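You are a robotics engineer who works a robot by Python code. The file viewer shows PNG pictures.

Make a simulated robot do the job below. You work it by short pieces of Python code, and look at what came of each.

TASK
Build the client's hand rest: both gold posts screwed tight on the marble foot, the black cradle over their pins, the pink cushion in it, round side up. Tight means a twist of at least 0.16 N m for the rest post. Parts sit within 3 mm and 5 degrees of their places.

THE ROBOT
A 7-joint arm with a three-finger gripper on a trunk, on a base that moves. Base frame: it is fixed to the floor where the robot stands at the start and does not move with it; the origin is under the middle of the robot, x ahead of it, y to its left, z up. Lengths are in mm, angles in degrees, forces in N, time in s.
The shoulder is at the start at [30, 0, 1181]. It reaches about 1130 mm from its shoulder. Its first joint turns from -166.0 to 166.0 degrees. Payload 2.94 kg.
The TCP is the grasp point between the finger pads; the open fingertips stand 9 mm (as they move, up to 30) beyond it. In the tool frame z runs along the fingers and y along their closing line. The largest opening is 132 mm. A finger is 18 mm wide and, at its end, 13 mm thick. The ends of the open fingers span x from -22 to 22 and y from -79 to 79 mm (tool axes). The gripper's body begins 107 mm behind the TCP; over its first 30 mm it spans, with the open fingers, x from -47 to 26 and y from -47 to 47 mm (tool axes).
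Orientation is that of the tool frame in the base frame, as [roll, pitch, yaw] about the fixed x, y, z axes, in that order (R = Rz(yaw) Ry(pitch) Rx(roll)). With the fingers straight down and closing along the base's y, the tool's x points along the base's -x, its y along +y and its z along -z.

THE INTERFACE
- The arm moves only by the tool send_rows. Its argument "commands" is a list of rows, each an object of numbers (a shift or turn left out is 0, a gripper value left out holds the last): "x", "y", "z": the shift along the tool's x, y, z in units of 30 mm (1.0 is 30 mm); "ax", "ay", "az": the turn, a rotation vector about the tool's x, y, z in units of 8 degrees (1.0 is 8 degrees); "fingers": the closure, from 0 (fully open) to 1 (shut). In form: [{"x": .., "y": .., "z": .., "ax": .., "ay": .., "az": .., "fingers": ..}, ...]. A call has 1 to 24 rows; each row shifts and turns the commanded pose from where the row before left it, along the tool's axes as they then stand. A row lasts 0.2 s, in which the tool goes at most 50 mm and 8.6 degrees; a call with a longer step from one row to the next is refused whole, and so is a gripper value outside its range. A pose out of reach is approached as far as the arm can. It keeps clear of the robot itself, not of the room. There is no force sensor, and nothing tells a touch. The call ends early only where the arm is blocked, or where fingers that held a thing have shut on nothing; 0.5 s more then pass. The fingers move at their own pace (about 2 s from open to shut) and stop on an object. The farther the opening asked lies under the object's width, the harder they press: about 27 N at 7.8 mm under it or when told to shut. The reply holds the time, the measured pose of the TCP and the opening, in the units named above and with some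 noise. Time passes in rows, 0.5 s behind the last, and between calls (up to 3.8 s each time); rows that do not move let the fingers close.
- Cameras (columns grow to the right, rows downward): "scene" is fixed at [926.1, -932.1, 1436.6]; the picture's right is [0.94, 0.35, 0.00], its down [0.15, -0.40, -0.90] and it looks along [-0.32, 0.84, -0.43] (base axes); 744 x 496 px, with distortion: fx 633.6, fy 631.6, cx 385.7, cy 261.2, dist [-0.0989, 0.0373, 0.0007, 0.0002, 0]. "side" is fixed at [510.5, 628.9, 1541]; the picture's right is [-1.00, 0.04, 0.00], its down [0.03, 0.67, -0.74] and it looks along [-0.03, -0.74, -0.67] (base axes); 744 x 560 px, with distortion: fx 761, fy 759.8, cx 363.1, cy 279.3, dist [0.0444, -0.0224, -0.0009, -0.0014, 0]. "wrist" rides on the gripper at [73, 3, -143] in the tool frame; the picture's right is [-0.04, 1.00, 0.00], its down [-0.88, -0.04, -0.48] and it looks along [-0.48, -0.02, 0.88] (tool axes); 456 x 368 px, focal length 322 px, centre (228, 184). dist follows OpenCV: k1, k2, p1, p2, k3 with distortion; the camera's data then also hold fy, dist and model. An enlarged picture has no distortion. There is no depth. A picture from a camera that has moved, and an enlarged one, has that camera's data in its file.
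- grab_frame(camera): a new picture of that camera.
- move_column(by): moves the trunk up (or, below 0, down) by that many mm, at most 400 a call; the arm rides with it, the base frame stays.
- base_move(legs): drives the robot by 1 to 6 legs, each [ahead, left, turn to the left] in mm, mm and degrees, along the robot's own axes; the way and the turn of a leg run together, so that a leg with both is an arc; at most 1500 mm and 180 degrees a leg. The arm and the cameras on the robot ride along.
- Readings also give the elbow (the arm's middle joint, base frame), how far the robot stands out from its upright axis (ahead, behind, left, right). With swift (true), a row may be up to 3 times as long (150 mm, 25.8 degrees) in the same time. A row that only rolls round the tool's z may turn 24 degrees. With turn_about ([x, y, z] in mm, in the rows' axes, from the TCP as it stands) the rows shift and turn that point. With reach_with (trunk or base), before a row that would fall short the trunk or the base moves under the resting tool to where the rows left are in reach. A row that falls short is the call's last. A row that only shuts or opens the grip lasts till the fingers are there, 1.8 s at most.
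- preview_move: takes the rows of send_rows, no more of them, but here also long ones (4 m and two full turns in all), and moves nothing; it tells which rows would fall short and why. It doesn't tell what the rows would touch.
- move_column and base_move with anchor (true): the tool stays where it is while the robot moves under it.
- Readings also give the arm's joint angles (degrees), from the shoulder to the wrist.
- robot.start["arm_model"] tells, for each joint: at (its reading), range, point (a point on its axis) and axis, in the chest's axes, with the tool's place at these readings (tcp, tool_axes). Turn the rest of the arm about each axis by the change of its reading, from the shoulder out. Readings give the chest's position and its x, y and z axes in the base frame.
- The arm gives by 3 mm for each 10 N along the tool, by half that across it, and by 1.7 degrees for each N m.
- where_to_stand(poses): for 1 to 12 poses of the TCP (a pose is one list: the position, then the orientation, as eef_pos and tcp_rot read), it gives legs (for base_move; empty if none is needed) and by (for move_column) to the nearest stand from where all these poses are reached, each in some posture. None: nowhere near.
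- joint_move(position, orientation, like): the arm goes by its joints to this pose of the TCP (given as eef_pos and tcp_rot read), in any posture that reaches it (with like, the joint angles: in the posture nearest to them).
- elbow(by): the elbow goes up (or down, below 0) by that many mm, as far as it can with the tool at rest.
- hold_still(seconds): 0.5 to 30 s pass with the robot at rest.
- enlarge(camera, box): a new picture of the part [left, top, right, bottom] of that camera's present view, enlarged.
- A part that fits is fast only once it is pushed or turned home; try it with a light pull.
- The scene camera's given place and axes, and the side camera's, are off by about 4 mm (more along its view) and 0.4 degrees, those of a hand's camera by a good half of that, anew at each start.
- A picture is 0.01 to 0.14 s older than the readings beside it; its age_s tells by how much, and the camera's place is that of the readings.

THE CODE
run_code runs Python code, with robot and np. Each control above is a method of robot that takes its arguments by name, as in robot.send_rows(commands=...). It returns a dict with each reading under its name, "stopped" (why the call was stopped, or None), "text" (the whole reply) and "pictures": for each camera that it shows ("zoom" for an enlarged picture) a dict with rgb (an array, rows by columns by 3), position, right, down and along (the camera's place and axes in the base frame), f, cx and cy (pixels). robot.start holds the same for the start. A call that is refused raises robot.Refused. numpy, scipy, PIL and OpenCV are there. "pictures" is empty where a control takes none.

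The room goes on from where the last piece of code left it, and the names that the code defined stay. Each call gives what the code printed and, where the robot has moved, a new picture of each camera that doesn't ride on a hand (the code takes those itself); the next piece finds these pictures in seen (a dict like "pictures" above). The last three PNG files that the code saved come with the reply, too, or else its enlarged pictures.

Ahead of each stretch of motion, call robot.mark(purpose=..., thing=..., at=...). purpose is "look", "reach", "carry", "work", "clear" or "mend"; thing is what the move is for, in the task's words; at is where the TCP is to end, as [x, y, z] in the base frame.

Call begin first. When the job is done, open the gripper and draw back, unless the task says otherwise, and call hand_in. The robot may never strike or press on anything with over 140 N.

Request:
begin()

```text
The code runs in /workdir/runs/start0.
t: 0.0
eef_pos: [470.5, -164.6, 1151.6]
tcp_rot: [-179.9, -0.1, -180.0]
gripper_width: 131.9
joint angles: [20.6, -3.9, 21.9, 103.8, 0.0, 58.2, -20.7]
elbow: [116.3, -34.3, 1603.7]
trunk travel left (down, up): [-245.0, 295.0]
robot x, y, heading: [1.4, 0.9, -0.1]
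stands out: [531.0, 270.0, 283.0, 270.0]
chest position: [2.8, 0.5, 1181.9]
chest axes: [[1.0, 0.0, -0.0032], [0.0, 1.0, 0.0], [0.0032, 0.0, 1.0]]
at 0 s; pictures: scene, side
```

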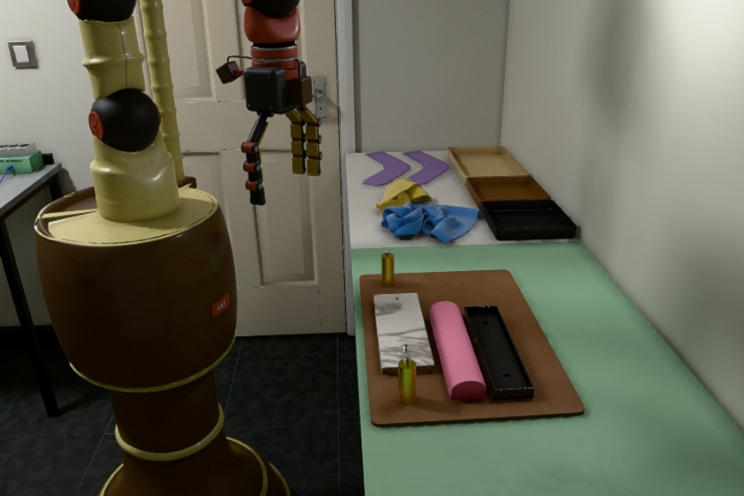

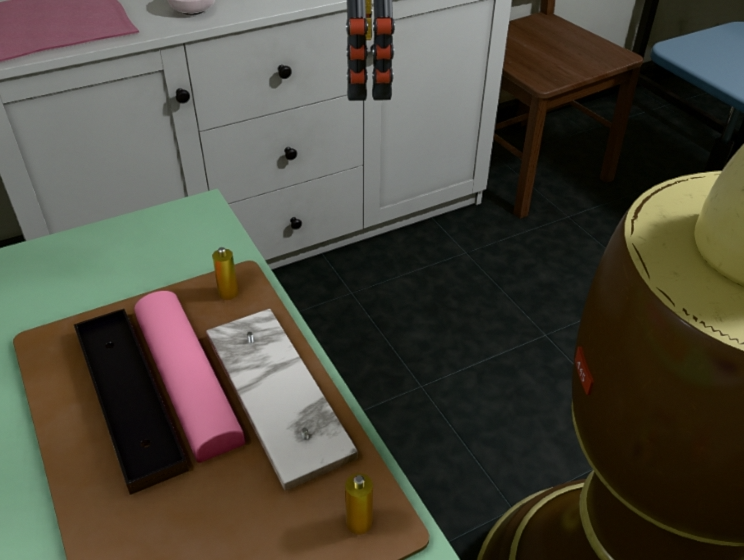

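```python
import pprint
from PIL import Image
s=robot.start
for k,v in s.items():
    if k!='pictures': print(k, v)
for k,v in s['pictures'].items():
    print(k,{a:b for a,b in v.items() if a!='rgb'})
print([m for m in dir(robot) if not m.startswith('_')])
Z={}
def zoom(name,cam,box):
    r=robot.enlarge(camera=cam,box=box)
    p=r['pictures']['zoom']; Z[name]=p
    Image.fromarray(p['rgb']).save(name+'.png')
    print(name,p['rgb'].shape,{a:b for a,b in p.items() if a!='rgb'})
    return p
zoom('sc1','scene',[350,240,600,430])
zoom('si1','side',[50,230,450,550])
r=robot.grab_frame(camera='wrist');Z['w0']=r['pictures']['wrist'];Image.fromarray(Z['w0']['rgb']).save('w0.png')
```

```text
stopped None
text t: 0.0
eef_pos: [470.5, -164.6, 1151.6]
tcp_rot: [-179.9, -0.1, -180.0]
gripper_width: 131.9
joint angles: [20.6, -3.9, 21.9, 103.8, 0.0, 58.2, -20.7]
elbow: [116.3, -34.3, 1603.7]
trunk travel left (down, up): [-245.0, 295.0]
robot x, y, heading: [1.4, 0.9, -0.1]
stands out: [531.0, 270.0, 283.0, 270.0]
chest position: [2.8, 0.5, 1181.9]
chest axes: [[1.0, 0.0, -0.0032], [0.0, 1.0, 0.0], [0.0032, 0.0, 1.0]]
t 0.0
eef_pos [470.5, -164.6, 1151.6]
tcp_rot [-179.9, -0.1, -180.0]
gripper_width 131.9
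joint angles [20.6, -3.9, 21.9, 103.8, 0.0, 58.2, -20.7]
elbow [116.3, -34.3, 1603.7]
trunk travel left (down, up) [-245.0, 295.0]
robot x, y, heading [1.4, 0.9, -0.1]
stands out [531.0, 270.0, 283.0, 270.0]
chest position [2.8, 0.5, 1181.9]
chest axes [[1.0, 0.0, -0.0032], [0.0, 1.0, 0.0], [0.0032, 0.0, 1.0]]
arm_model {'at': [20.63, -3.93, 21.87, 103.77, 0.05, 58.18, -20.66], 'range': [[-164.0, 164.0], [-84.0, 118.0], [-26.0, 95.0], [2.0, 147.0], [-164.0, 164.0], [-115.0, 115.0], [-172.0, 172.0]], 'point': [[26.8, 0.0, -176.8], [26.2, 0.0, 1.2], [11.2, 5.5, 224.2], [112.0, -32.7, 424.4], [237.7, -80.0, 390.8], [461.7, -164.2, 244.0], [462.0, -164.2, 174.0]], 'axis': [[0.0032, 0.0, -1.0], [0.3523, 0.9359, 0.0011], [0.3523, 0.9359, 0.0011], [0.3523, 0.9359, 0.0011], [0.7979, -0.2998, -0.523], [0.3527, 0.9357, 0.0018], [0.0053, -0.0001, -1.0]], 'slides': [False, False, False, False, False, False, False], 'tcp': [463.1, -164.2, -24.0], 'tool_axes': [[-1.0, -0.0001, -0.0053], [-0.0001, 1.0, -0.0001], [0.0053, -0.0001, -1.0]]}
scene {'position': array([ 926.1, -932.1, 1436.6]), 'right': array([0.9351, 0.3545, 0.    ]), 'down': array([ 0.1532, -0.4042, -0.9018]), 'along': array([-0.3196,  0.8432, -0.4323]), 'f': 633.6, 'cx': 385.7, 'cy': 261.2, 'fy': 631.6, 'dist': array([-0.0989,  0.0373,  0.0007,  0.0002,  0.    ]), 'model': 'radial', 'age_s': 0.085}
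wrist {'position': array([ 397. , -159.7, 1296.4]), 'right': array([4.300e-02, 9.991e-01, 4.000e-04]), 'down': array([ 0.879 , -0.038 ,  0.4753]), 'along': array([ 0.4749, -0.0199, -0.8798]), 'f': 321.5, 'cx': 228.0, 'cy': 184.0, 'age_s': 0.106}
side {'position': array([ 510.5,  628.9, 1541. ]), 'right': array([-0.999 ,  0.0448,  0.    ]), 'down': array([ 0.0301,  0.6705, -0.7413]), 'along': array([-0.0332, -0.7405, -0.6712]), 'f': 761.0, 'cx': 363.1, 'cy': 279.3, 'fy': 759.8, 'dist': array([ 0.0444, -0.0224, -0.0009, -0.0014,  0.    ]), 'model': 'radial', 'age_s': 0.113}
['Refused', 'start']
sc1 (500, 744, 3) {'position': array([ 926.1, -932.1, 1436.6]), 'right': array([0.9351, 0.3545, 0.    ]), 'down': array([ 0.1532, -0.4042, -0.9018]), 'along': array([-0.3196,  0.8432, -0.4323]), 'f': 1636.3, 'cx': 136.8, 'cy': 55.5, 'age_s': 0.085}
si1 (564, 744, 3) {'position': array([ 510.5,  628.9, 1541. ]), 'right': array([-0.999 ,  0.0448,  0.    ]), 'down': array([ 0.0301,  0.6705, -0.7413]), 'along': array([-0.0332, -0.7405, -0.6712]), 'f': 1345.3, 'cx': 569.4, 'cy': 87.0, 'age_s': 0.113}
at 0 s; pictures: sc1.png, si1.png, w0.png
```

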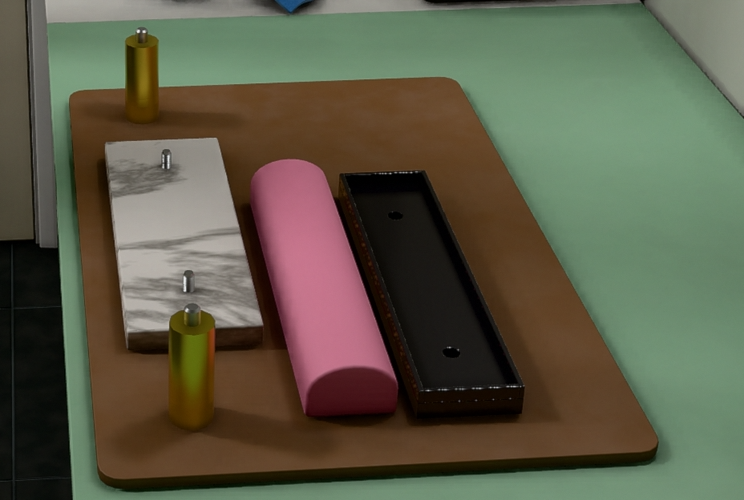

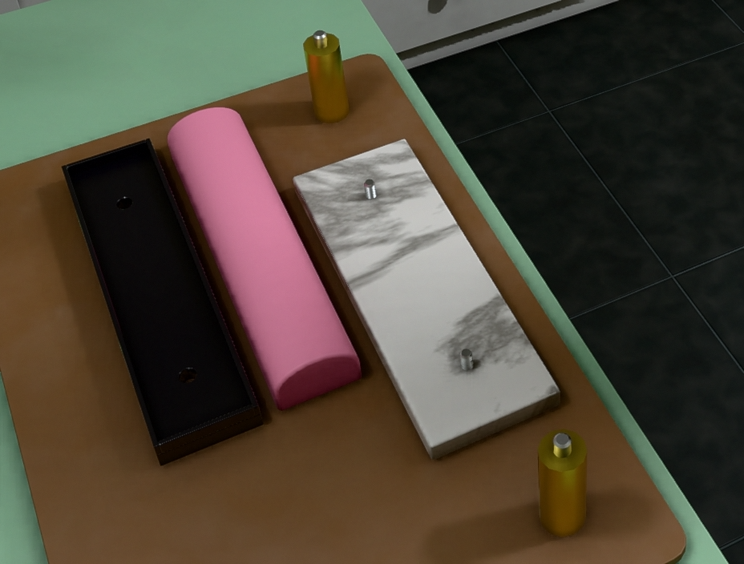

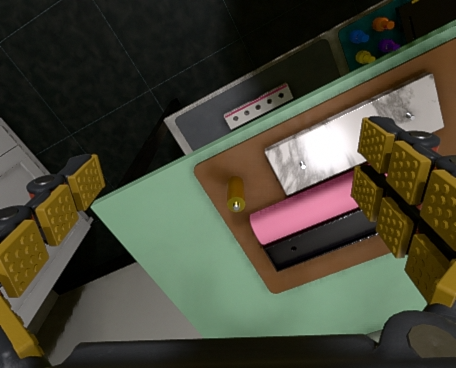

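```python
zoom('scA','scene',[365,335,455,410])
zoom('scB','scene',[355,245,445,315])
zoom('siA','side',[185,235,309,359])
```

```text
scA (500, 744, 3) {'position': array([ 926.1, -932.1, 1436.6]), 'right': array([0.9351, 0.3545, 0.    ]), 'down': array([ 0.1532, -0.4042, -0.9018]), 'along': array([-0.3196,  0.8432, -0.4323]), 'f': 4170.0, 'cx': 211.1, 'cy': -488.1, 'age_s': 0.085}
scB (500, 744, 3) {'position': array([ 926.1, -932.1, 1436.6]), 'right': array([0.9351, 0.3545, 0.    ]), 'down': array([ 0.1532, -0.4042, -0.9018]), 'along': array([-0.3196,  0.8432, -0.4323]), 'f': 4512.3, 'cx': 269.9, 'cy': 115.5, 'age_s': 0.085}
siA (564, 744, 3) {'position': array([ 510.5,  628.9, 1541. ]), 'right': array([-0.999 ,  0.0448,  0.    ]), 'down': array([ 0.0301,  0.6705, -0.7413]), 'along': array([-0.0332, -0.7405, -0.6712]), 'f': 3461.4, 'cx': 898.5, 'cy': 201.5, 'age_s': 0.113}
at 0 s; pictures: scA.png, scB.png, siA.png
```

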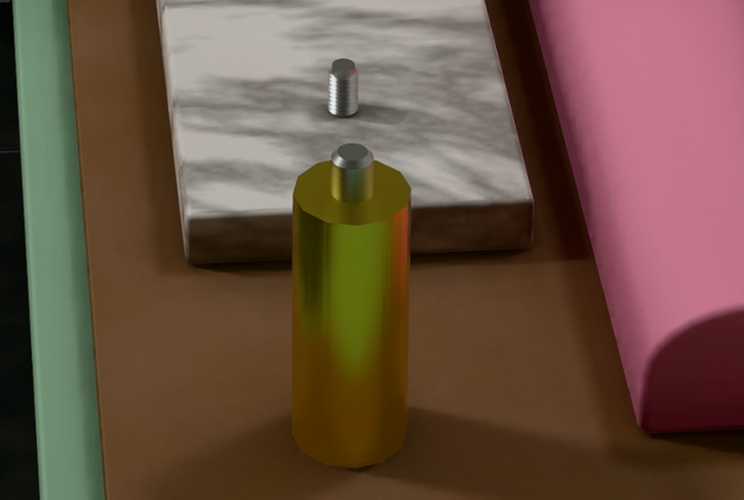

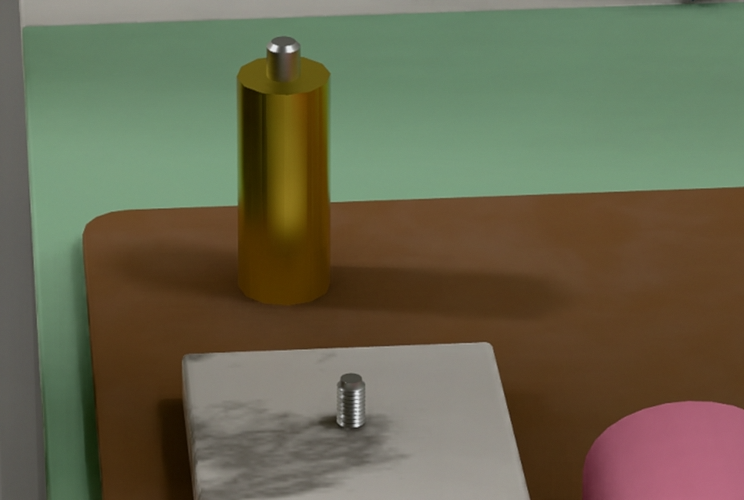

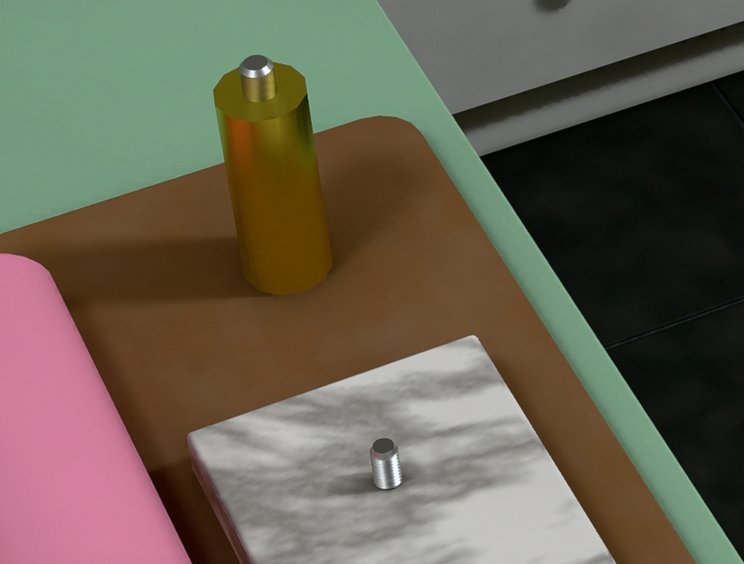

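```python
zoom('siB','side',[270,415,394,539])
zoom('scC','scene',[430,290,560,410])
zoom('siC','side',[60,280,270,500])
```

```text
siB (564, 744, 3) {'position': array([ 510.5,  628.9, 1541. ]), 'right': array([-0.999 ,  0.0448,  0.    ]), 'down': array([ 0.0301,  0.6705, -0.7413]), 'along': array([-0.0332, -0.7405, -0.6712]), 'f': 3479.8, 'cx': 513.6, 'cy': -620.3, 'age_s': 0.113}
scC (500, 744, 3) {'position': array([ 926.1, -932.1, 1436.6]), 'right': array([0.9351, 0.3545, 0.    ]), 'down': array([ 0.1532, -0.4042, -0.9018]), 'along': array([-0.3196,  0.8432, -0.4323]), 'f': 2595.3, 'cx': -80.3, 'cy': -118.5, 'age_s': 0.085}
siC (564, 744, 3) {'position': array([ 510.5,  628.9, 1541. ]), 'right': array([-0.999 ,  0.0448,  0.    ]), 'down': array([ 0.0301,  0.6705, -0.7413]), 'along': array([-0.0332, -0.7405, -0.6712]), 'f': 1956.8, 'cx': 877.5, 'cy': -2.0, 'age_s': 0.113}
at 0 s; pictures: siB.png, scC.png, siC.png
```

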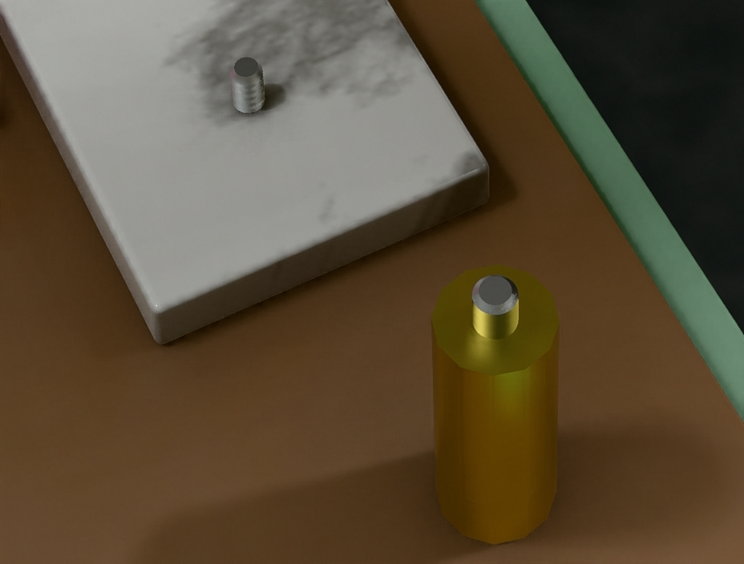

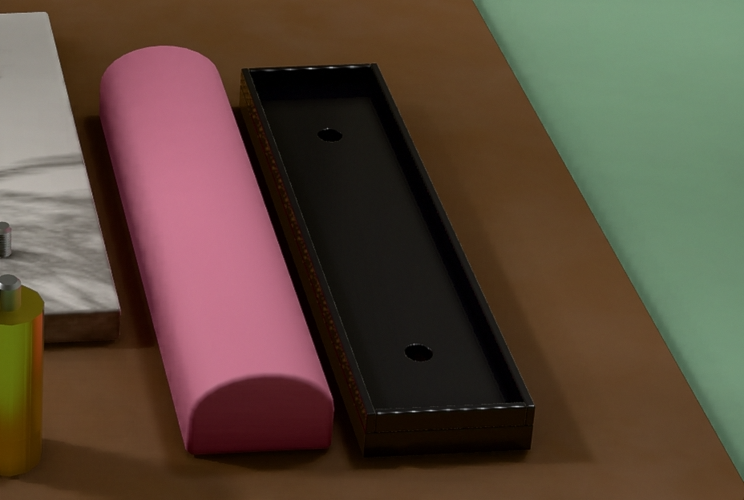

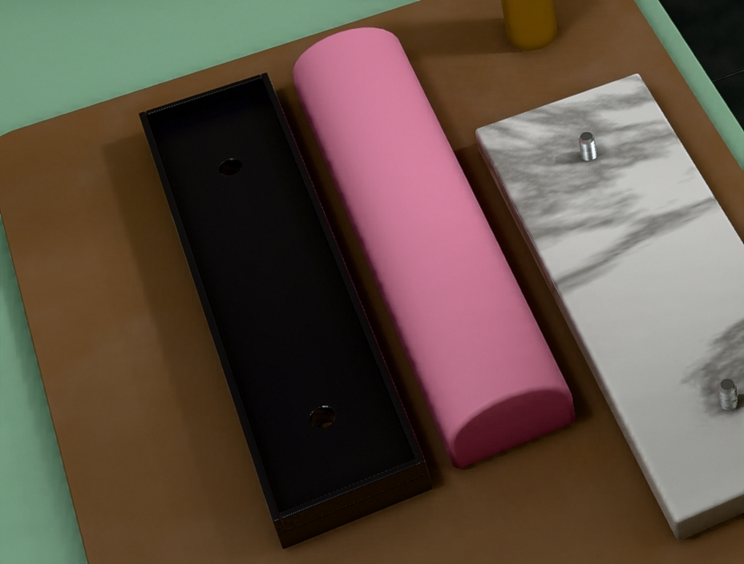

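```python
np.set_printoptions(precision=2,suppress=True,linewidth=150)
def ray(p,uv):
    if isinstance(p,str): p=Z[p]
    d=np.array(p['along'])+np.array(p['right'])*(uv[0]-p['cx'])/p['f']+np.array(p['down'])*(uv[1]-p['cy'])/p.get('fy',p['f'])
    return np.array(p['position'],float),d/np.linalg.norm(d)
def tri(*obs):
    A=np.zeros((3,3));b=np.zeros(3);rs=[ray(*o) for o in obs]
    for o,d in rs:
        M=np.eye(3)-np.outer(d,d);A+=M;b+=M@o
    X=np.linalg.solve(A,b)
    return X,np.array([np.linalg.norm(np.cross(X-o,d)) for o,d in rs])
def onz(p,uv,z):
    o,d=ray(p,uv);return o+d*(z-o[2])/d[2]
def proj(p,X):
    if isinstance(p,str): p=Z[p]
    v=np.array(X)-p['position'];zz=v@p['along']
    return np.array([p['cx']+p['f']*(v@p['right'])/zz,p['cy']+p.get('fy',p['f'])*(v@p['down'])/zz]).T
F={
'pinA':[('scA',(352,151)),('siA',(256,63))],
'topA':[('scA',(352,191)),('siA',(260.5,91))],
'studA':[('scA',(343,65)),('siA',(384,446))],
'studAb':[('scA',(343.5,110)),('siA',(387.5,480))],
'pinB':[('scB',(283,42)),('siB',(495,290))],
'topB':[('scB',(283.5,75)),('siB',(495.5,319))],
'studB':[('scB',(351,379)),('siB',(246,67))],
'studBb':[('scB',(351,423)),('siB',(249.5,101))],
'holeA':[('scC',(419,352)),('siC',(230,166))],
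'holeB':[('scC',(329.5,134)),('siC',(322,416))],
'f1':[('scA',(188,218)),('siA',(474,336))],
'f2':[('scA',(532,200)),('siA',(189,434))],
'f3':[('scB',(184,355)),('siB',(487,168))],
'f4':[('scB',(491,343)),('siB',(157,311))],
'c1':[('scC',(367,413)),('siC',(267,73))],
'c2':[('scC',(534,405)),('siC',(140,113))],
'c3':[('scC',(242,69)),('siC',(425,461))],
'c4':[('scC',(377,64)),('siC',(277,518))],
}
P={}
for k,v in F.items():
    X,e=tri(*v);P[k]=X;print(k,X,e)
for a,b in [('studA','studB'),('holeA','holeB'),('f1','f2'),('f1','f3'),('f2','f4'),('c1','c2'),('c3','c4'),('c1','c3'),('c2','c4')]:
    d=P[b]-P[a];print(a,b,np.linalg.norm(d),np.degrees(np.arctan2(d[1],d[0])))
zoom('w1','wrist',[200,130,340,290])
zoom('w2','wrist',[330,50,456,200])
zoom('g1','scene',[200,40,340,220])
```

```text
pinA [ 667.47 -164.34  884.16] [2.48 2.48]
topA [ 667.6  -164.51  873.14] [2.57 2.57]
studA [628.07 -55.59 832.28] [2.7 2.7]
studAb [628.44 -55.62 818.3 ] [2.68 2.68]
pinB [498.21 199.15 881.54] [3.1 3.1]
topB [498.21 199.46 870.66] [3.16 3.16]
studB [556.26  99.02 831.14] [2.87 2.87]
studBb [556.21  99.11 817.13] [2.99 2.99]
holeA [808.06 -59.54 815.83] [1.53 1.53]
holeB [736.88  95.21 814.87] [1.58 1.58]
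f1 [ 606.76 -114.21  817.31] [2.9 2.9]
f2 [686.97 -77.03 818.  ] [2.49 2.49]
f3 [497.24 121.37 816.09] [3.09 3.09]
f4 [577.69 158.42 816.29] [2.96 2.96]
c1 [ 798.54 -117.49  824.32] [1.57 1.57]
c2 [857.73 -90.53 824.77] [1.37 1.37]
c3 [686.53 126.63 822.35] [2.11 2.11]
c4 [745.6  152.75 822.89] [2.35 2.35]
studA studB 170.47673992895247 114.91217027352513
holeA holeB 170.3370600048519 114.70101884269468
f1 f2 88.40991381762953 24.869892293638152
f1 f3 259.80030528679697 114.93373350491538
f2 f4 259.5870911541692 114.89800420473266
c1 c2 65.04299985713257 24.486032422365806
c3 c4 64.58732003533278 23.85312704240383
c1 c3 268.60043426320647 114.64722491892006
c2 c4 267.88812988156144 114.74610244661505
w1 (368, 456, 3) {'position': array([ 397. , -159.7, 1296.4]), 'right': array([0.04, 1.  , 0.  ]), 'down': array([ 0.88, -0.04,  0.48]), 'along': array([ 0.47, -0.02, -0.88]), 'f': 739.5, 'cx': 131.4, 'cy': 124.2, 'age_s': 0.106}
w2 (368, 456, 3) {'position': array([ 397. , -159.7, 1296.4]), 'right': array([0.04, 1.  , 0.  ]), 'down': array([ 0.88, -0.04,  0.48]), 'along': array([ 0.47, -0.02, -0.88]), 'f': 788.8, 'cx': -103.4, 'cy': 328.7, 'age_s': 0.106}
g1 (500, 744, 3) {'position': array([ 926.1, -932.1, 1436.6]), 'right': array([0.94, 0.35, 0.  ]), 'down': array([ 0.15, -0.4 , -0.9 ]), 'along': array([-0.32,  0.84, -0.43]), 'f': 1710.7, 'cx': 689.5, 'cy': 611.8, 'age_s': 0.085}
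at 0 s; pictures: w1.png, w2.png, g1.png
```

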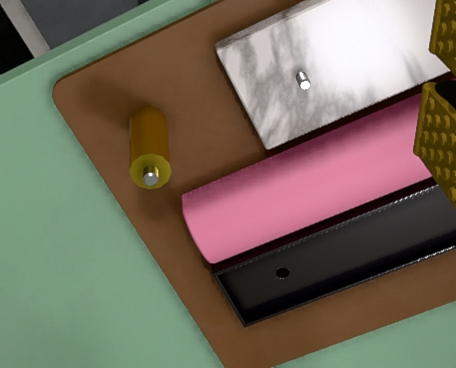

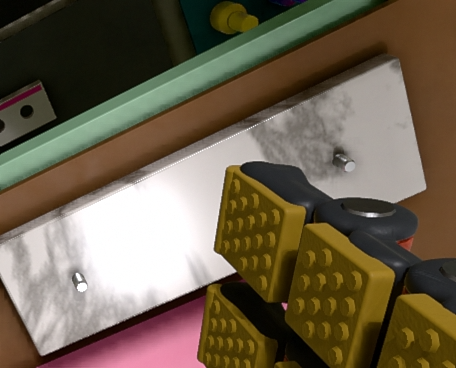

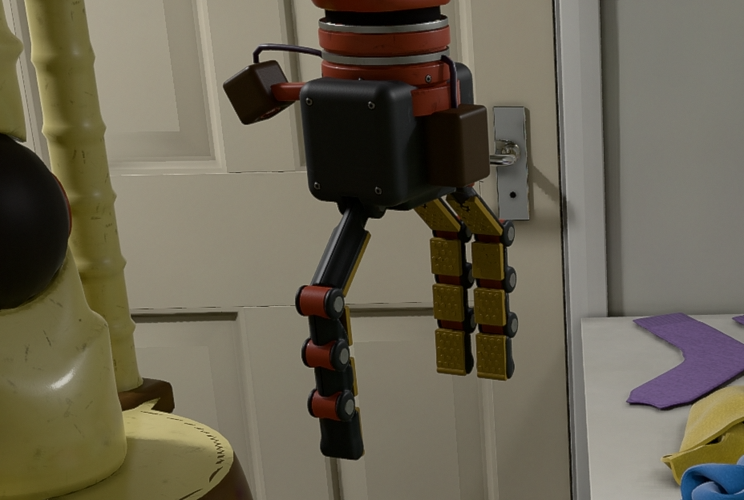

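```python
zoom('g2','scene',[225,130,335,212])
zoom('g3','side',[320,15,420,108])
zoom('w3','wrist',[198,165,274,226])
```

```text
g2 (500, 744, 3) {'position': array([ 926.1, -932.1, 1436.6]), 'right': array([0.94, 0.35, 0.  ]), 'down': array([ 0.15, -0.4 , -0.9 ]), 'along': array([-0.32,  0.84, -0.43]), 'f': 3785.7, 'cx': 1008.9, 'cy': 795.4, 'age_s': 0.085}
g3 (564, 744, 3) {'position': array([ 510.5,  628.9, 1541. ]), 'right': array([-1.  ,  0.04,  0.  ]), 'down': array([ 0.03,  0.67, -0.74]), 'along': array([-0.03, -0.74, -0.67]), 'f': 4661.4, 'cx': 329.2, 'cy': 1611.8, 'age_s': 0.113}
w3 (368, 456, 3) {'position': array([ 397. , -159.7, 1296.4]), 'right': array([0.04, 1.  , 0.  ]), 'down': array([ 0.88, -0.04,  0.48]), 'along': array([ 0.47, -0.02, -0.88]), 'f': 1929.1, 'cx': 180.0, 'cy': 115.0, 'age_s': 0.106}
at 0 s; pictures: g2.png, g3.png, w3.png
```

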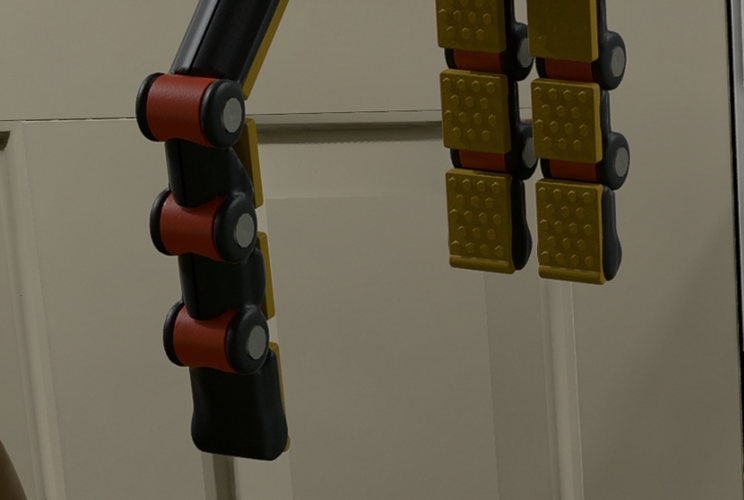

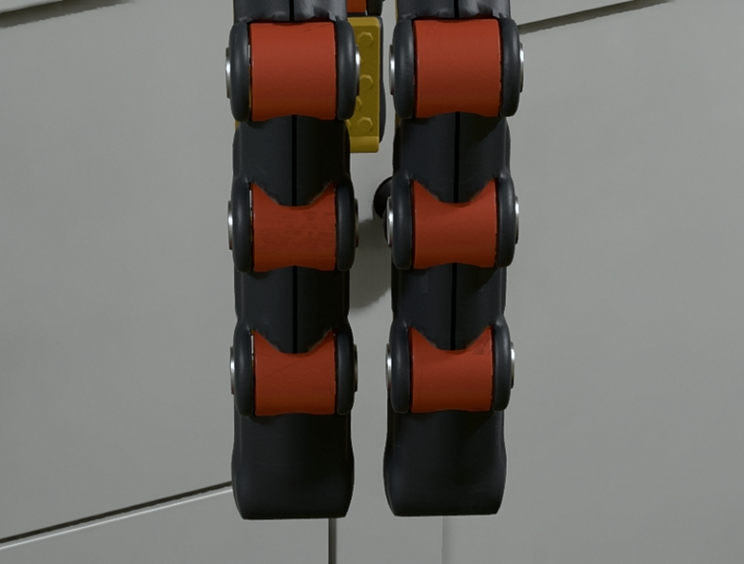

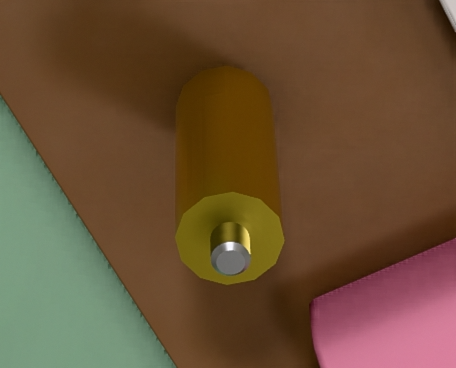

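```python
from scipy.spatial.transform import Rotation as Rot
def Rm(rpy): return Rot.from_euler('xyz',rpy,degrees=True).as_matrix()
r=robot.grab_frame(camera='wrist');print(r['text'],r.keys())
R0=Rm(s['tcp_rot']);p0=np.array(s['eef_pos'])
for t in [(-22,66,9),(-4,66,9),(4,66,9),(22,66,9),(-9,-66,9),(9,-66,9),(13,79,9),(-13,79,9)]:
    X=p0+R0@np.array(t);print(t,proj('g2',X),proj('g3',X),proj('w0',X))
zoom('w4','wrist',[255,135,331,196])
zoom('w5','wrist',[376,68,452,129])
zoom('w6','wrist',[245,212,321,273])
```

```text
taken dict_keys(['stopped', 'text', 'taken', 'pictures'])
(-22, 66, 9) [578.93 255.78] [244.88 497.37] [344.5 199.1]
(-4, 66, 9) [516.06 248.14] [348.76 494.91] [348.89 170.14]
(4, 66, 9) [488.36 244.77] [394.87 493.81] [350.98 156.31]
(22, 66, 9) [426.55 237.25] [498.54 491.35] [356.06 122.78]
(-9, -66, 9) [266.28 413.34] [290.45 159.15] [104.81 187.92]
(9, -66, 9) [197.7  403.71] [383.05 157.17] [ 97.   157.73]
(13, 79, 9) [481.08 227.14] [451.54 530.1 ] [379.31 138.93]
(-13, 79, 9) [570.32 237.85] [299.85 533.74] [370.66 184.05]
w4 (368, 456, 3) {'position': array([ 397. , -159.7, 1296.4]), 'right': array([0.04, 1.  , 0.  ]), 'down': array([ 0.88, -0.04,  0.48]), 'along': array([ 0.47, -0.02, -0.88]), 'f': 1929.1, 'cx': -162.0, 'cy': 295.0, 'age_s': 0.106}
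w5 (368, 456, 3) {'position': array([ 397. , -159.7, 1296.4]), 'right': array([0.04, 1.  , 0.  ]), 'down': array([ 0.88, -0.04,  0.48]), 'along': array([ 0.47, -0.02, -0.88]), 'f': 1929.1, 'cx': -888.0, 'cy': 697.0, 'age_s': 0.106}
w6 (368, 456, 3) {'position': array([ 397. , -159.7, 1296.4]), 'right': array([0.04, 1.  , 0.  ]), 'down': array([ 0.88, -0.04,  0.48]), 'along': array([ 0.47, -0.02, -0.88]), 'f': 1929.1, 'cx': -102.0, 'cy': -167.0, 'age_s': 0.106}
at 0 s; pictures: w4.png, w5.png, w6.png
```

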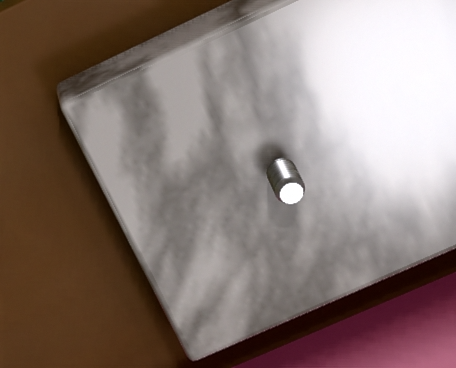

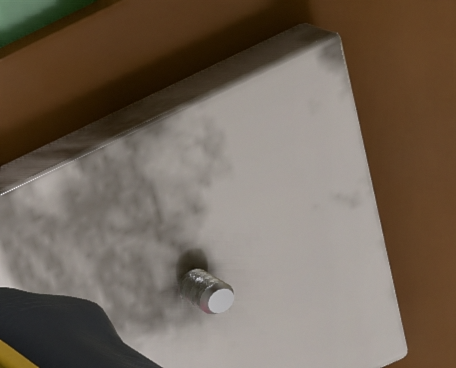

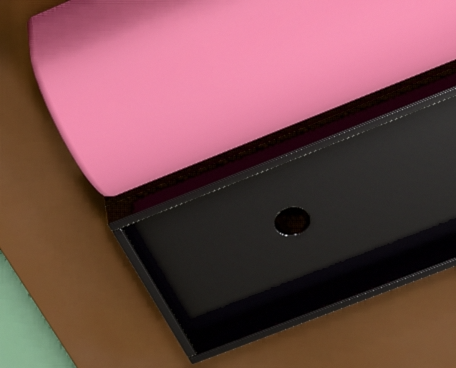

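```python
print(R0.T@(Z['w0']['position']-p0),[R0.T@Z['w0'][k]*100 for k in ('right','down','along')])
zoom('w7','wrist',[325,105,437,215])
zoom('w8','wrist',[40,145,128,215])
zoom('g4','scene',[265,125,335,185])
```

```text
[  73.75    4.65 -144.68] [array([-4.3 , 99.91, -0.22]), array([-87.82,  -3.88, -47.68]), array([-47.64,  -1.84,  87.9 ])]
w7 (368, 456, 3) {'position': array([ 397. , -159.7, 1296.4]), 'right': array([0.04, 1.  , 0.  ]), 'down': array([ 0.88, -0.04,  0.48]), 'along': array([ 0.47, -0.02, -0.88]), 'f': 1075.6, 'cx': -283.9, 'cy': 264.3, 'age_s': 0.106}
w8 (368, 456, 3) {'position': array([ 397. , -159.7, 1296.4]), 'right': array([0.04, 1.  , 0.  ]), 'down': array([ 0.88, -0.04,  0.48]), 'along': array([ 0.47, -0.02, -0.88]), 'f': 1666.0, 'cx': 974.2, 'cy': 204.7, 'age_s': 0.106}
g4 (500, 744, 3) {'position': array([ 926.1, -932.1, 1436.6]), 'right': array([0.94, 0.35, 0.  ]), 'down': array([ 0.15, -0.4 , -0.9 ]), 'along': array([-0.32,  0.84, -0.43]), 'f': 5179.3, 'cx': 1077.0, 'cy': 1126.6, 'age_s': 0.085}
at 0 s; pictures: w7.png, w8.png, g4.png
```

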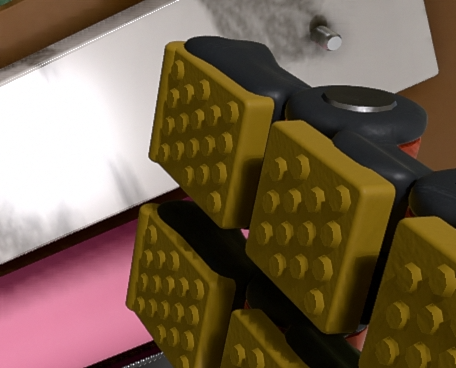

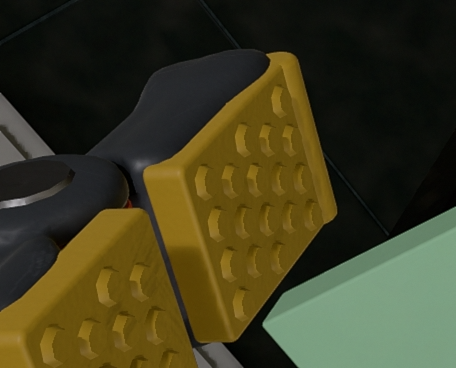

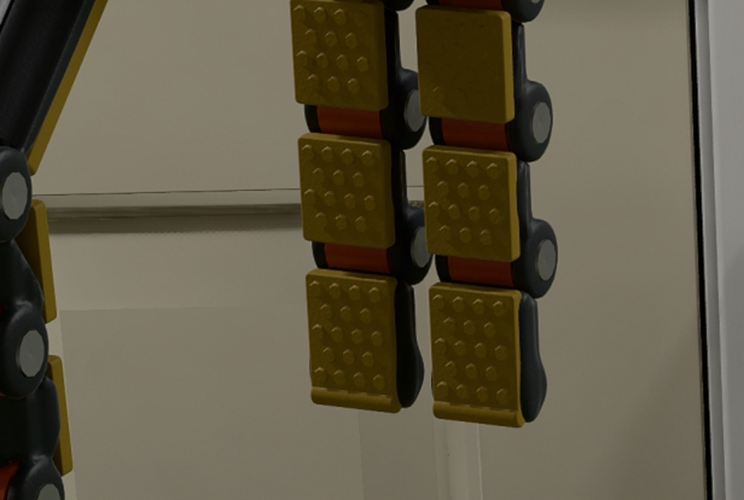

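```python
from scipy.optimize import least_squares
F['pinA'].append(('w3',(230.3,259.5)));F['topA'].append(('w3',(230,238)))
F['studA'].append(('w4',(291,193)));F['studB'].append(('w5',(221,301)))
F['f2'].append(('w4',(193,360)));F['f4'].append(('w5',(407,357)))
F['holeA'].append(('w6',(292,221)));F['c1'].append(('w6',(109,224)));F['c2'].append(('w6',(192,363)))
POSE={k:(p0,R0) for k in Z}
TO=[('w7',(166,43),(22,66,9),3),('w7',(149,158),(4,66,9),3),('w7',(141,206),(-4,66,9),3),('w7',(126,304),(-22,66,9),3),
('w8',(295,54),(9,-66,9),5),('w8',(338,214),(-9,-66,9),5),
('g4',(311,404),(22,66,9),4),('g4',(396,413),(4,66,9),4),('g4',(433,418),(-4,66,9),4),('g4',(521,427),(-22,66,9),4),
('g3',(378,152),(9,-66,9),3),('g3',(446,516),(13,77,8),6),('g3',(293,519),(-13,77,8),6)]
def camid(p):
    if np.allclose(p['position'],s['pictures']['scene']['position']):return 0
    if np.allclose(p['position'],s['pictures']['side']['position']):return 1
    return 2
def corr(p,D):
    if isinstance(p,str):p=Z[p]
    d=D[camid(p)];M=np.array([p['right'],p['down'],p['along']]).T
    M2=M@Rot.from_rotvec(np.radians(d[3:])).as_matrix()
    q=dict(p);q['position']=p['position']+M@d[:3];q['right'],q['down'],q['along']=M2.T
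    return q
def BA(F,TO,extra=None,verbose=True):
    names=list(F)
    x0=np.concatenate([np.zeros(18)]+[tri(*[o[:2] for o in F[k]])[0] for k in names])
    def res(x,det=False):
        D=x[:18].reshape(3,6);X=dict(zip(names,x[18:].reshape(-1,3)));r=[]
        r+=list(D[0]/[3,3,5,.3,.3,.3])+list(D[1]/[3,3,5,.3,.3,.3])+list(D[2]/[1.7,1.7,3,.17,.17,.17])
        for k in names:
            for o in F[k]:
                sg=o[2] if len(o)>2 else (1.0 if k[:3] in('pin','top','hol') or k in('studA','studB') else 2.0)
                e=proj(corr(o[0],D),X[k])-o[1];r+=list(e/sg)
                if det and np.abs(e/sg).max()>1.5:print(k,o[0],e)
        for n,uv,t,sg in TO:
            p,R=POSE[n];e=proj(corr(n,D),p+R@np.array(t))-uv;r+=list(e/sg)
            if det:print(n,t,e)
        for a,b in [('pinA','pinB'),('topA','topB'),('studA','studB'),('holeA','holeB'),('f1','f2'),('f1','f3'),('f1','f4'),('c1','c2'),('c1','c3'),('c1','c4')]:
            r.append((X[a][2]-X[b][2])/0.3)
        if extra:r+=extra(X,D)
        return np.array(r)
    o=least_squares(res,x0,loss='soft_l1',f_scale=2)
    if verbose:res(o.x,True)
    C=np.linalg.inv(o.jac.T@o.jac);sd=np.sqrt(np.diag(C))
    D=o.x[:18].reshape(3,6);X=dict(zip(names,o.x[18:].reshape(-1,3)))
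    print(D,o.cost)
    for i,k in enumerate(names):print(k,X[k],sd[18+3*i:21+3*i])
    return D,X
D,P=BA(F,TO)
```

```text
w7 (22, 66, 9) [0.48 0.2 ]
w7 (4, 66, 9) [-0.89  0.83]
w7 (-4, 66, 9) [-0.45  0.4 ]
w7 (-22, 66, 9) [-1.26  1.87]
w8 (9, -66, 9) [ 1.72 -2.45]
w8 (-9, -66, 9) [ 0.42 -1.92]
g4 (22, 66, 9) [-0.15 -1.67]
g4 (4, 66, 9) [-0.69 -0.61]
g4 (-4, 66, 9) [ 0.18 -1.11]
g4 (-22, 66, 9) [-1.9   0.12]
g3 (9, -66, 9) [0.2  0.96]
g3 (13, 77, 8) [-1.28 -0.49]
g3 (-13, 77, 8) [-0.33 -0.39]
[[-2.43 -4.47 -1.17  0.13 -0.21  0.21]
 [ 0.57  0.21  2.66  0.01  0.08 -0.18]
 [-1.55  1.24  3.77 -0.09 -0.05  0.11]] 9.102651982415269
pinA [ 661.67 -160.24  887.39] [0.88 0.75 1.13]
topA [ 661.89 -160.29  876.49] [0.89 0.77 1.18]
studA [622.32 -52.22 836.43] [0.87 0.87 1.31]
studAb [622.55 -52.23 822.44] [0.96 1.07 1.45]
pinB [493.02 201.09 887.39] [0.81 1.42 1.15]
topB [492.96 201.33 876.52] [0.82 1.43 1.19]
studB [550.57 101.59 836.39] [0.82 1.18 1.32]
studBb [550.51 101.58 822.4 ] [0.92 1.3  1.46]
holeA [801.43 -55.29 818.97] [1.38 1.12 1.52]
holeB [730.4   98.46 819.07] [1.28 1.39 1.52]
f1 [ 601.05 -110.91  821.61] [0.92 1.01 1.4 ]
f2 [680.92 -73.16 821.66] [1.07 1.   1.41]
f3 [491.84 123.38 821.63] [0.89 1.34 1.41]
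f4 [571.95 160.59 821.67] [0.96 1.42 1.42]
c1 [ 792.39 -113.52  827.44] [1.39 1.13 1.52]
c2 [851.31 -86.33 827.45] [1.58 1.23 1.54]
c3 [680.18 129.64 827.41] [1.29 1.62 1.53]
c4 [738.88 155.66 827.45] [1.48 1.7  1.54]
at 0 s; pictures: none, as the robot has not moved
```

```python
C=lambda n:corr(n,D)
u=P['studB']-P['studA'];u[2]=0;u/=np.linalg.norm(u);v=np.array([u[1],-u[0],0]);print(u,v,np.degrees(np.arctan2(u[1],u[0])))
print('dia',np.linalg.norm(onz(C('w3'),(175,238),876.5)-onz(C('w3'),(285,238),876.5)),'pin',np.linalg.norm(onz(C('w3'),(210,258),886)-onz(C('w3'),(251,258),886)))
print('stud',np.linalg.norm(onz(C('scA'),(328,90),829)-onz(C('scA'),(358.5,90),829)))
for z in (804,806,808):
    print(z,proj(C('siB'),[*P['f4'][:2],z]),proj(C('scC'),[*P['c1'][:2],z]),proj(C('scC'),[*P['c2'][:2],z]),proj(C('siC'),[*P['c4'][:2],z]))
zoom('cu1','scene',[435,355,540,410])
zoom('cu2','side',[150,400,274,493])
zoom('cu3','side',[70,275,194,368])
```

```text
[-0.42  0.91  0.  ] [0.91 0.42 0.  ] 115.00866241177049
dia 28.03173715104556 pin 10.270076179570463
stud 8.056908272114768
804 [160.45 352.46] [363.36 462.22] [527.97 454.38] [286.84 549.19]
806 [159.91 347.85] [363.72 458.06] [528.46 450.23] [285.9 546.6]
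808 [159.37 343.22] [364.07 453.89] [528.96 446.07] [284.96 544.  ]
cu1 (500, 744, 3) {'position': array([ 926.1, -932.1, 1436.6]), 'right': array([0.94, 0.35, 0.  ]), 'down': array([ 0.15, -0.4 , -0.9 ]), 'along': array([-0.32,  0.84, -0.43]), 'f': 4425.3, 'cx': -345.2, 'cy': -605.8, 'age_s': 0.085}
cu2 (564, 744, 3) {'position': array([ 510.5,  628.9, 1541. ]), 'right': array([-1.  ,  0.04,  0.  ]), 'down': array([ 0.03,  0.67, -0.74]), 'along': array([-0.03, -0.74, -0.67]), 'f': 4593.1, 'cx': 1279.3, 'cy': -724.9, 'age_s': 0.113}
cu3 (564, 744, 3) {'position': array([ 510.5,  628.9, 1541. ]), 'right': array([-1.  ,  0.04,  0.  ]), 'down': array([ 0.03,  0.67, -0.74]), 'along': array([-0.03, -0.74, -0.67]), 'f': 4624.3, 'cx': 1767.5, 'cy': 25.8, 'age_s': 0.113}
at 0 s; pictures: cu1.png, cu2.png, cu3.png
```

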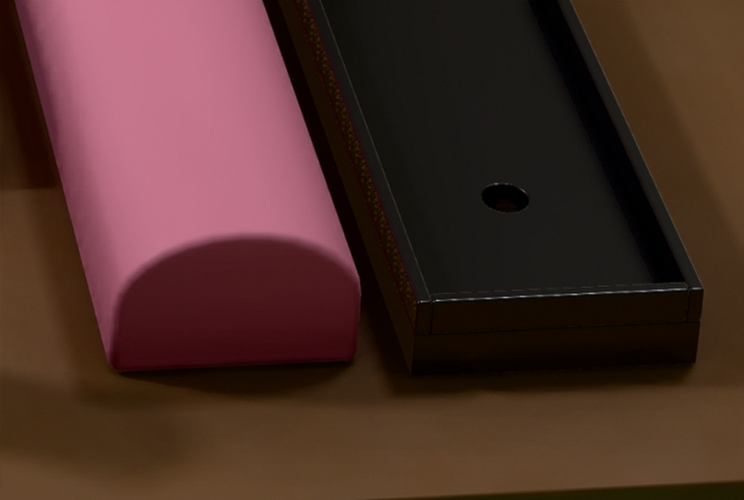

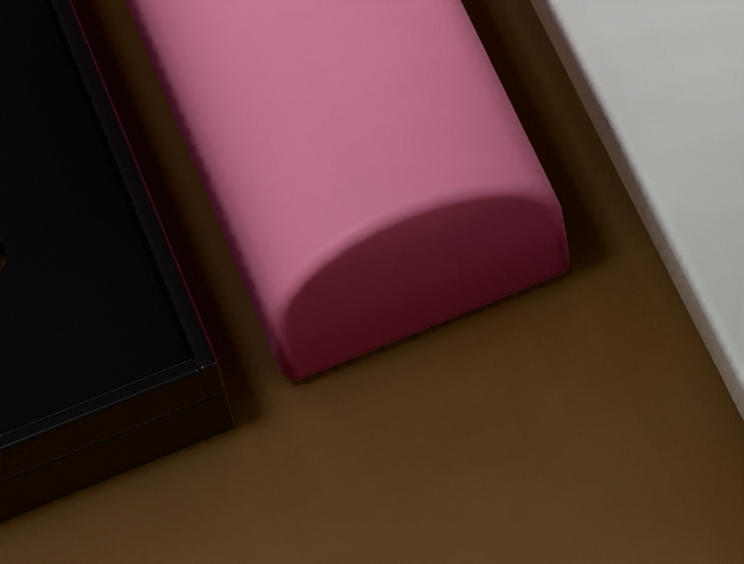

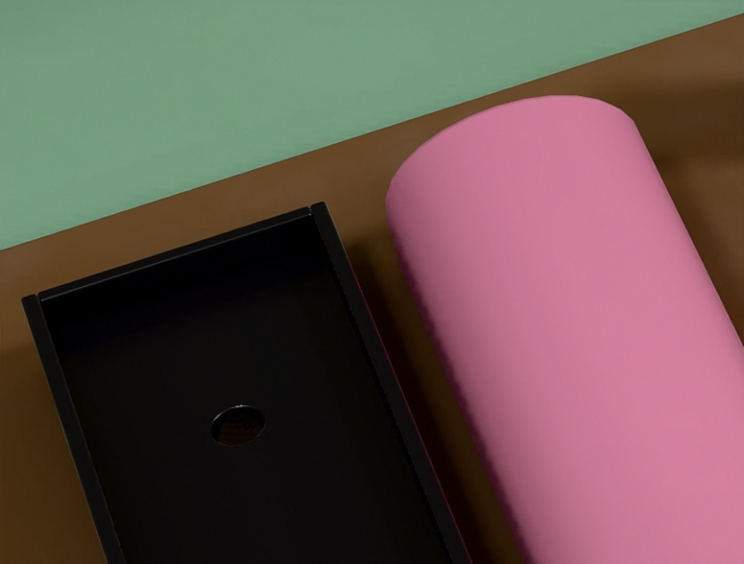

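```python
O=(P['studA']+P['studB'])/2;O[2]=0
def uvz(X):return np.array([(X-O)@u,(X-O)@v,X[2]])
zm=807
for n,px in [('cu1',(112,371)),('cu1',(355,361)),('cu1',(413,374)),('cu1',(696,362)),('cu2',(294,382)),('cu2',(570,268)),('cu2',(233,428))]:
    print(n,px,uvz(onz(C(n),px,zm)))
for k in P:print(k,uvz(P[k]))
def onplane(p,uv,X0,n):
    o,d=ray(p,uv);return o+d*((X0-o)@n)/(d@n)
X0=onz(C('cu1'),(112,371),zm)
for px in [(240,236),(360,295),(119,303),(135,275),(170,252)]:print(px,uvz(onplane(C('cu1'),px,X0,u)))
print('hole',np.linalg.norm(onz(C('cu1'),(481,198),819)-onz(C('cu1'),(529,198),819)))
# post bottom
for z in (805,807,809):
    a=np.linspace(0,2*np.pi,60);ring=np.c_[P['topA'][0]+14*np.cos(a),P['topA'][1]+14*np.sin(a),np.full(60,z)]
    print(z,proj(C('scA'),ring)[:,1].max(),proj(C('siA'),ring)[:,1].max())

def Rd(yaw):return Rm([180,0,yaw])
cmd={'p':p0.copy(),'R':Rd(180),'f':0.0}
def mkrows(poses,start=None):
    p,R=(cmd['p'],cmd['R']) if start is None else start;rows=[]
    for q in poses:
        d=R.T@(q[0]-p)/30;w=np.degrees(Rot.from_matrix(R.T@q[1]).as_rotvec())/8
        row=dict(zip(('x','y','z','ax','ay','az'),[round(float(a),5) for a in (*d,*w)]))
        if len(q)>2 and q[2] is not None:row['fingers']=float(q[2])
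        rows.append(row);p,R=q[0],q[1]
    return rows
rows=mkrows([(np.array([600,-160,1050.]),Rd(260)),(np.array([661.8,-160.3,940]),Rd(332)),(np.array([661.8,-160.3,860]),Rd(332)),(np.array([622.4,-52.2,890]),Rd(340))])
print(robot.preview_move(commands=rows)['text'])
```

```text
cu1 (112, 371) [-206.09   60.49  807.  ]
cu1 (355, 361) [-206.85  116.3   807.  ]
cu1 (413, 374) [-212.53  128.41  807.  ]
cu1 (696, 362) [-213.31  193.6   807.  ]
cu2 (294, 382) [ 51.61 116.36 807.  ]
cu2 (570, 268) [ 51.23  61.2  807.  ]
cu2 (233, 428) [ 56.05 129.64 807.  ]
pinA [-199.39  -10.01  887.39]
topA [-199.52   -9.83  876.49]
studA [-84.87   0.   836.43]
studAb [-84.97   0.21 822.44]
pinB [199.36 -10.09 887.39]
topB [199.6  -10.04 876.52]
studB [ 84.87  -0.   836.39]
studBb [ 84.88  -0.06 822.4 ]
holeA [-163.36  161.02  818.97]
holeB [  6.   161.64 819.07]
f1 [-129.05  -44.09  821.61]
f2 [-128.61   44.26  821.66]
f3 [129.44 -44.01 821.63]
f4 [129.29  44.32 821.67]
c1 [-212.31  128.21  827.44]
c2 [-212.58  193.11  827.45]
c3 [ 55.49 129.32 827.41]
c4 [ 54.26 193.52 827.45]
(240, 236) [-206.09   88.04  842.81]
(360, 295) [-206.09  116.47  824.89]
(119, 303) [-206.09   61.32  825.94]
(135, 275) [-206.09   64.65  833.48]
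(170, 252) [-206.09   72.33  839.35]
hole 11.320959021999792
805 473.5835933648193 298.7459865540109
807 466.8509751680141 294.02122275748144
809 460.1067047115712 289.28446493248515
every row is in reach
at 0 s; pictures: scene, side
```

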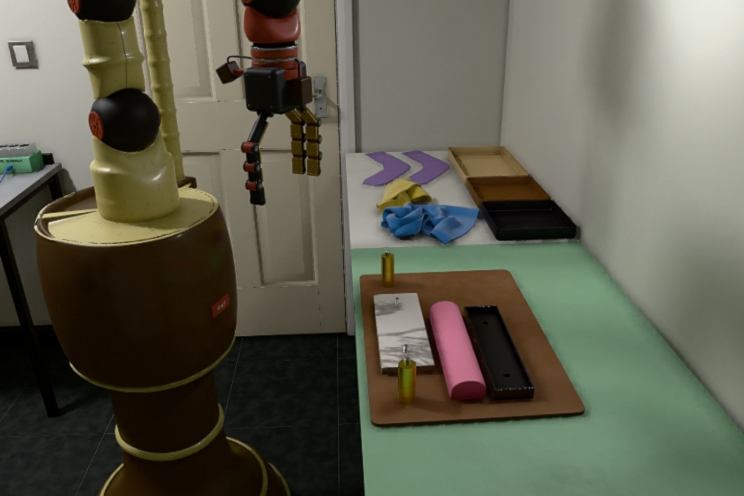

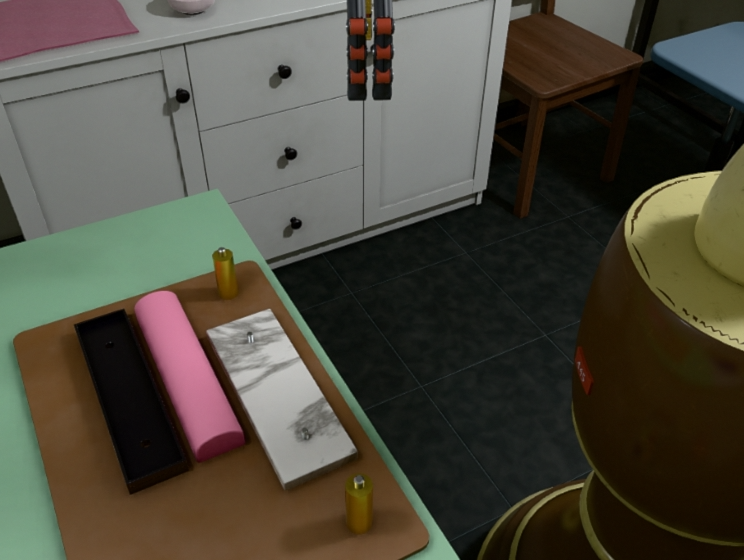

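```python
LOG=[]
def prof(n,ramp=3):
    w=np.minimum(1,np.minimum(np.arange(1,n+1),np.arange(n,0,-1))/(ramp+0.0));return np.cumsum(w)/w.sum()
def send(poses,show=True,**kw):
    rows=mkrows(poses);r=robot.send_rows(commands=rows,**kw)
    cmd['p'],cmd['R']=np.array(poses[-1][0],float),poses[-1][1]
    global last;last=r
    Rr=Rm(r['tcp_rot']);e=np.array(r['eef_pos'])-cmd['p'];w=np.degrees(Rot.from_matrix(Rr@cmd['R'].T).as_rotvec())
    LOG.append((cmd['p'].copy(),cmd['R'].copy(),{k:v for k,v in r.items() if k!='pictures'}))
    if show:print('t',r['t'],'pos',r['eef_pos'],'rot',r['tcp_rot'],'w',r['gripper_width'],'err',e,w,'q',r['joint angles'],'stop',r['stopped'])
    return r
def bez(pts,t):
    pts=[np.array(p,float) for p in pts]
    while len(pts)>1:pts=[a*(1-t)+b*t for a,b in zip(pts[:-1],pts[1:])]
    return pts[0]
tgt=np.array([661.8,-160.3,930])
robot.mark(purpose='reach',thing='gold post',at=[661.8,-160.3,868])
ps=[(bez([cmd['p'],[tgt[0],tgt[1],1060],tgt],t),Rd(180+150*t),0.55*t) for t in prof(20)]
r=send(ps);print(r['text'],r['pictures'].keys())
def grab(name,cam='wrist'):
    p=robot.grab_frame(camera=cam)['pictures'][cam];Z[name]=p;Image.fromarray(p['rgb']).save(name+'.png');return p
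w=grab('wa');print(w['position'],Rm(r['tcp_rot']).T@(w['position']-r['eef_pos']),cmd['R'].T@(w['position']-cmd['p']))
```

```text
t 5.1 pos [661.5, -160.1, 931.3] rot [179.9, 0.2, -29.9] w 60.3 err [-0.3  0.2  1.3] [0.01 0.22 0.1 ] q [14.4, 30.5, 25.8, 78.4, 0.1, 45.3, -164.5] stop None
t: 5.1
eef_pos: [661.5, -160.1, 931.3]
tcp_rot: [179.9, 0.2, -29.9]
gripper_width: 60.3
joint angles: [14.4, 30.5, 25.8, 78.4, 0.1, 45.3, -164.5]
elbow: [343.2, -79.3, 1463.4]
joints allow a turn about the tool's z of: [330.0, 0.0]
trunk travel left (down, up): [-245.0, 295.0]
robot x, y, heading: [1.4, 0.9, -0.1]
stands out: [748.0, 270.0, 282.0, 270.0]
chest position: [5.2, -0.9, 1180.2]
chest axes: [[1.0, 0.0, -0.0054], [0.0, 1.0, 0.0003], [0.0054, -0.0003, 1.0]] dict_keys([])
[ 722.7 -198.6 1074.6] [  71.75    3.12 -143.55] [  71.89    2.72 -144.6 ]
at 5 s; pictures: scene, side, wa.png
```

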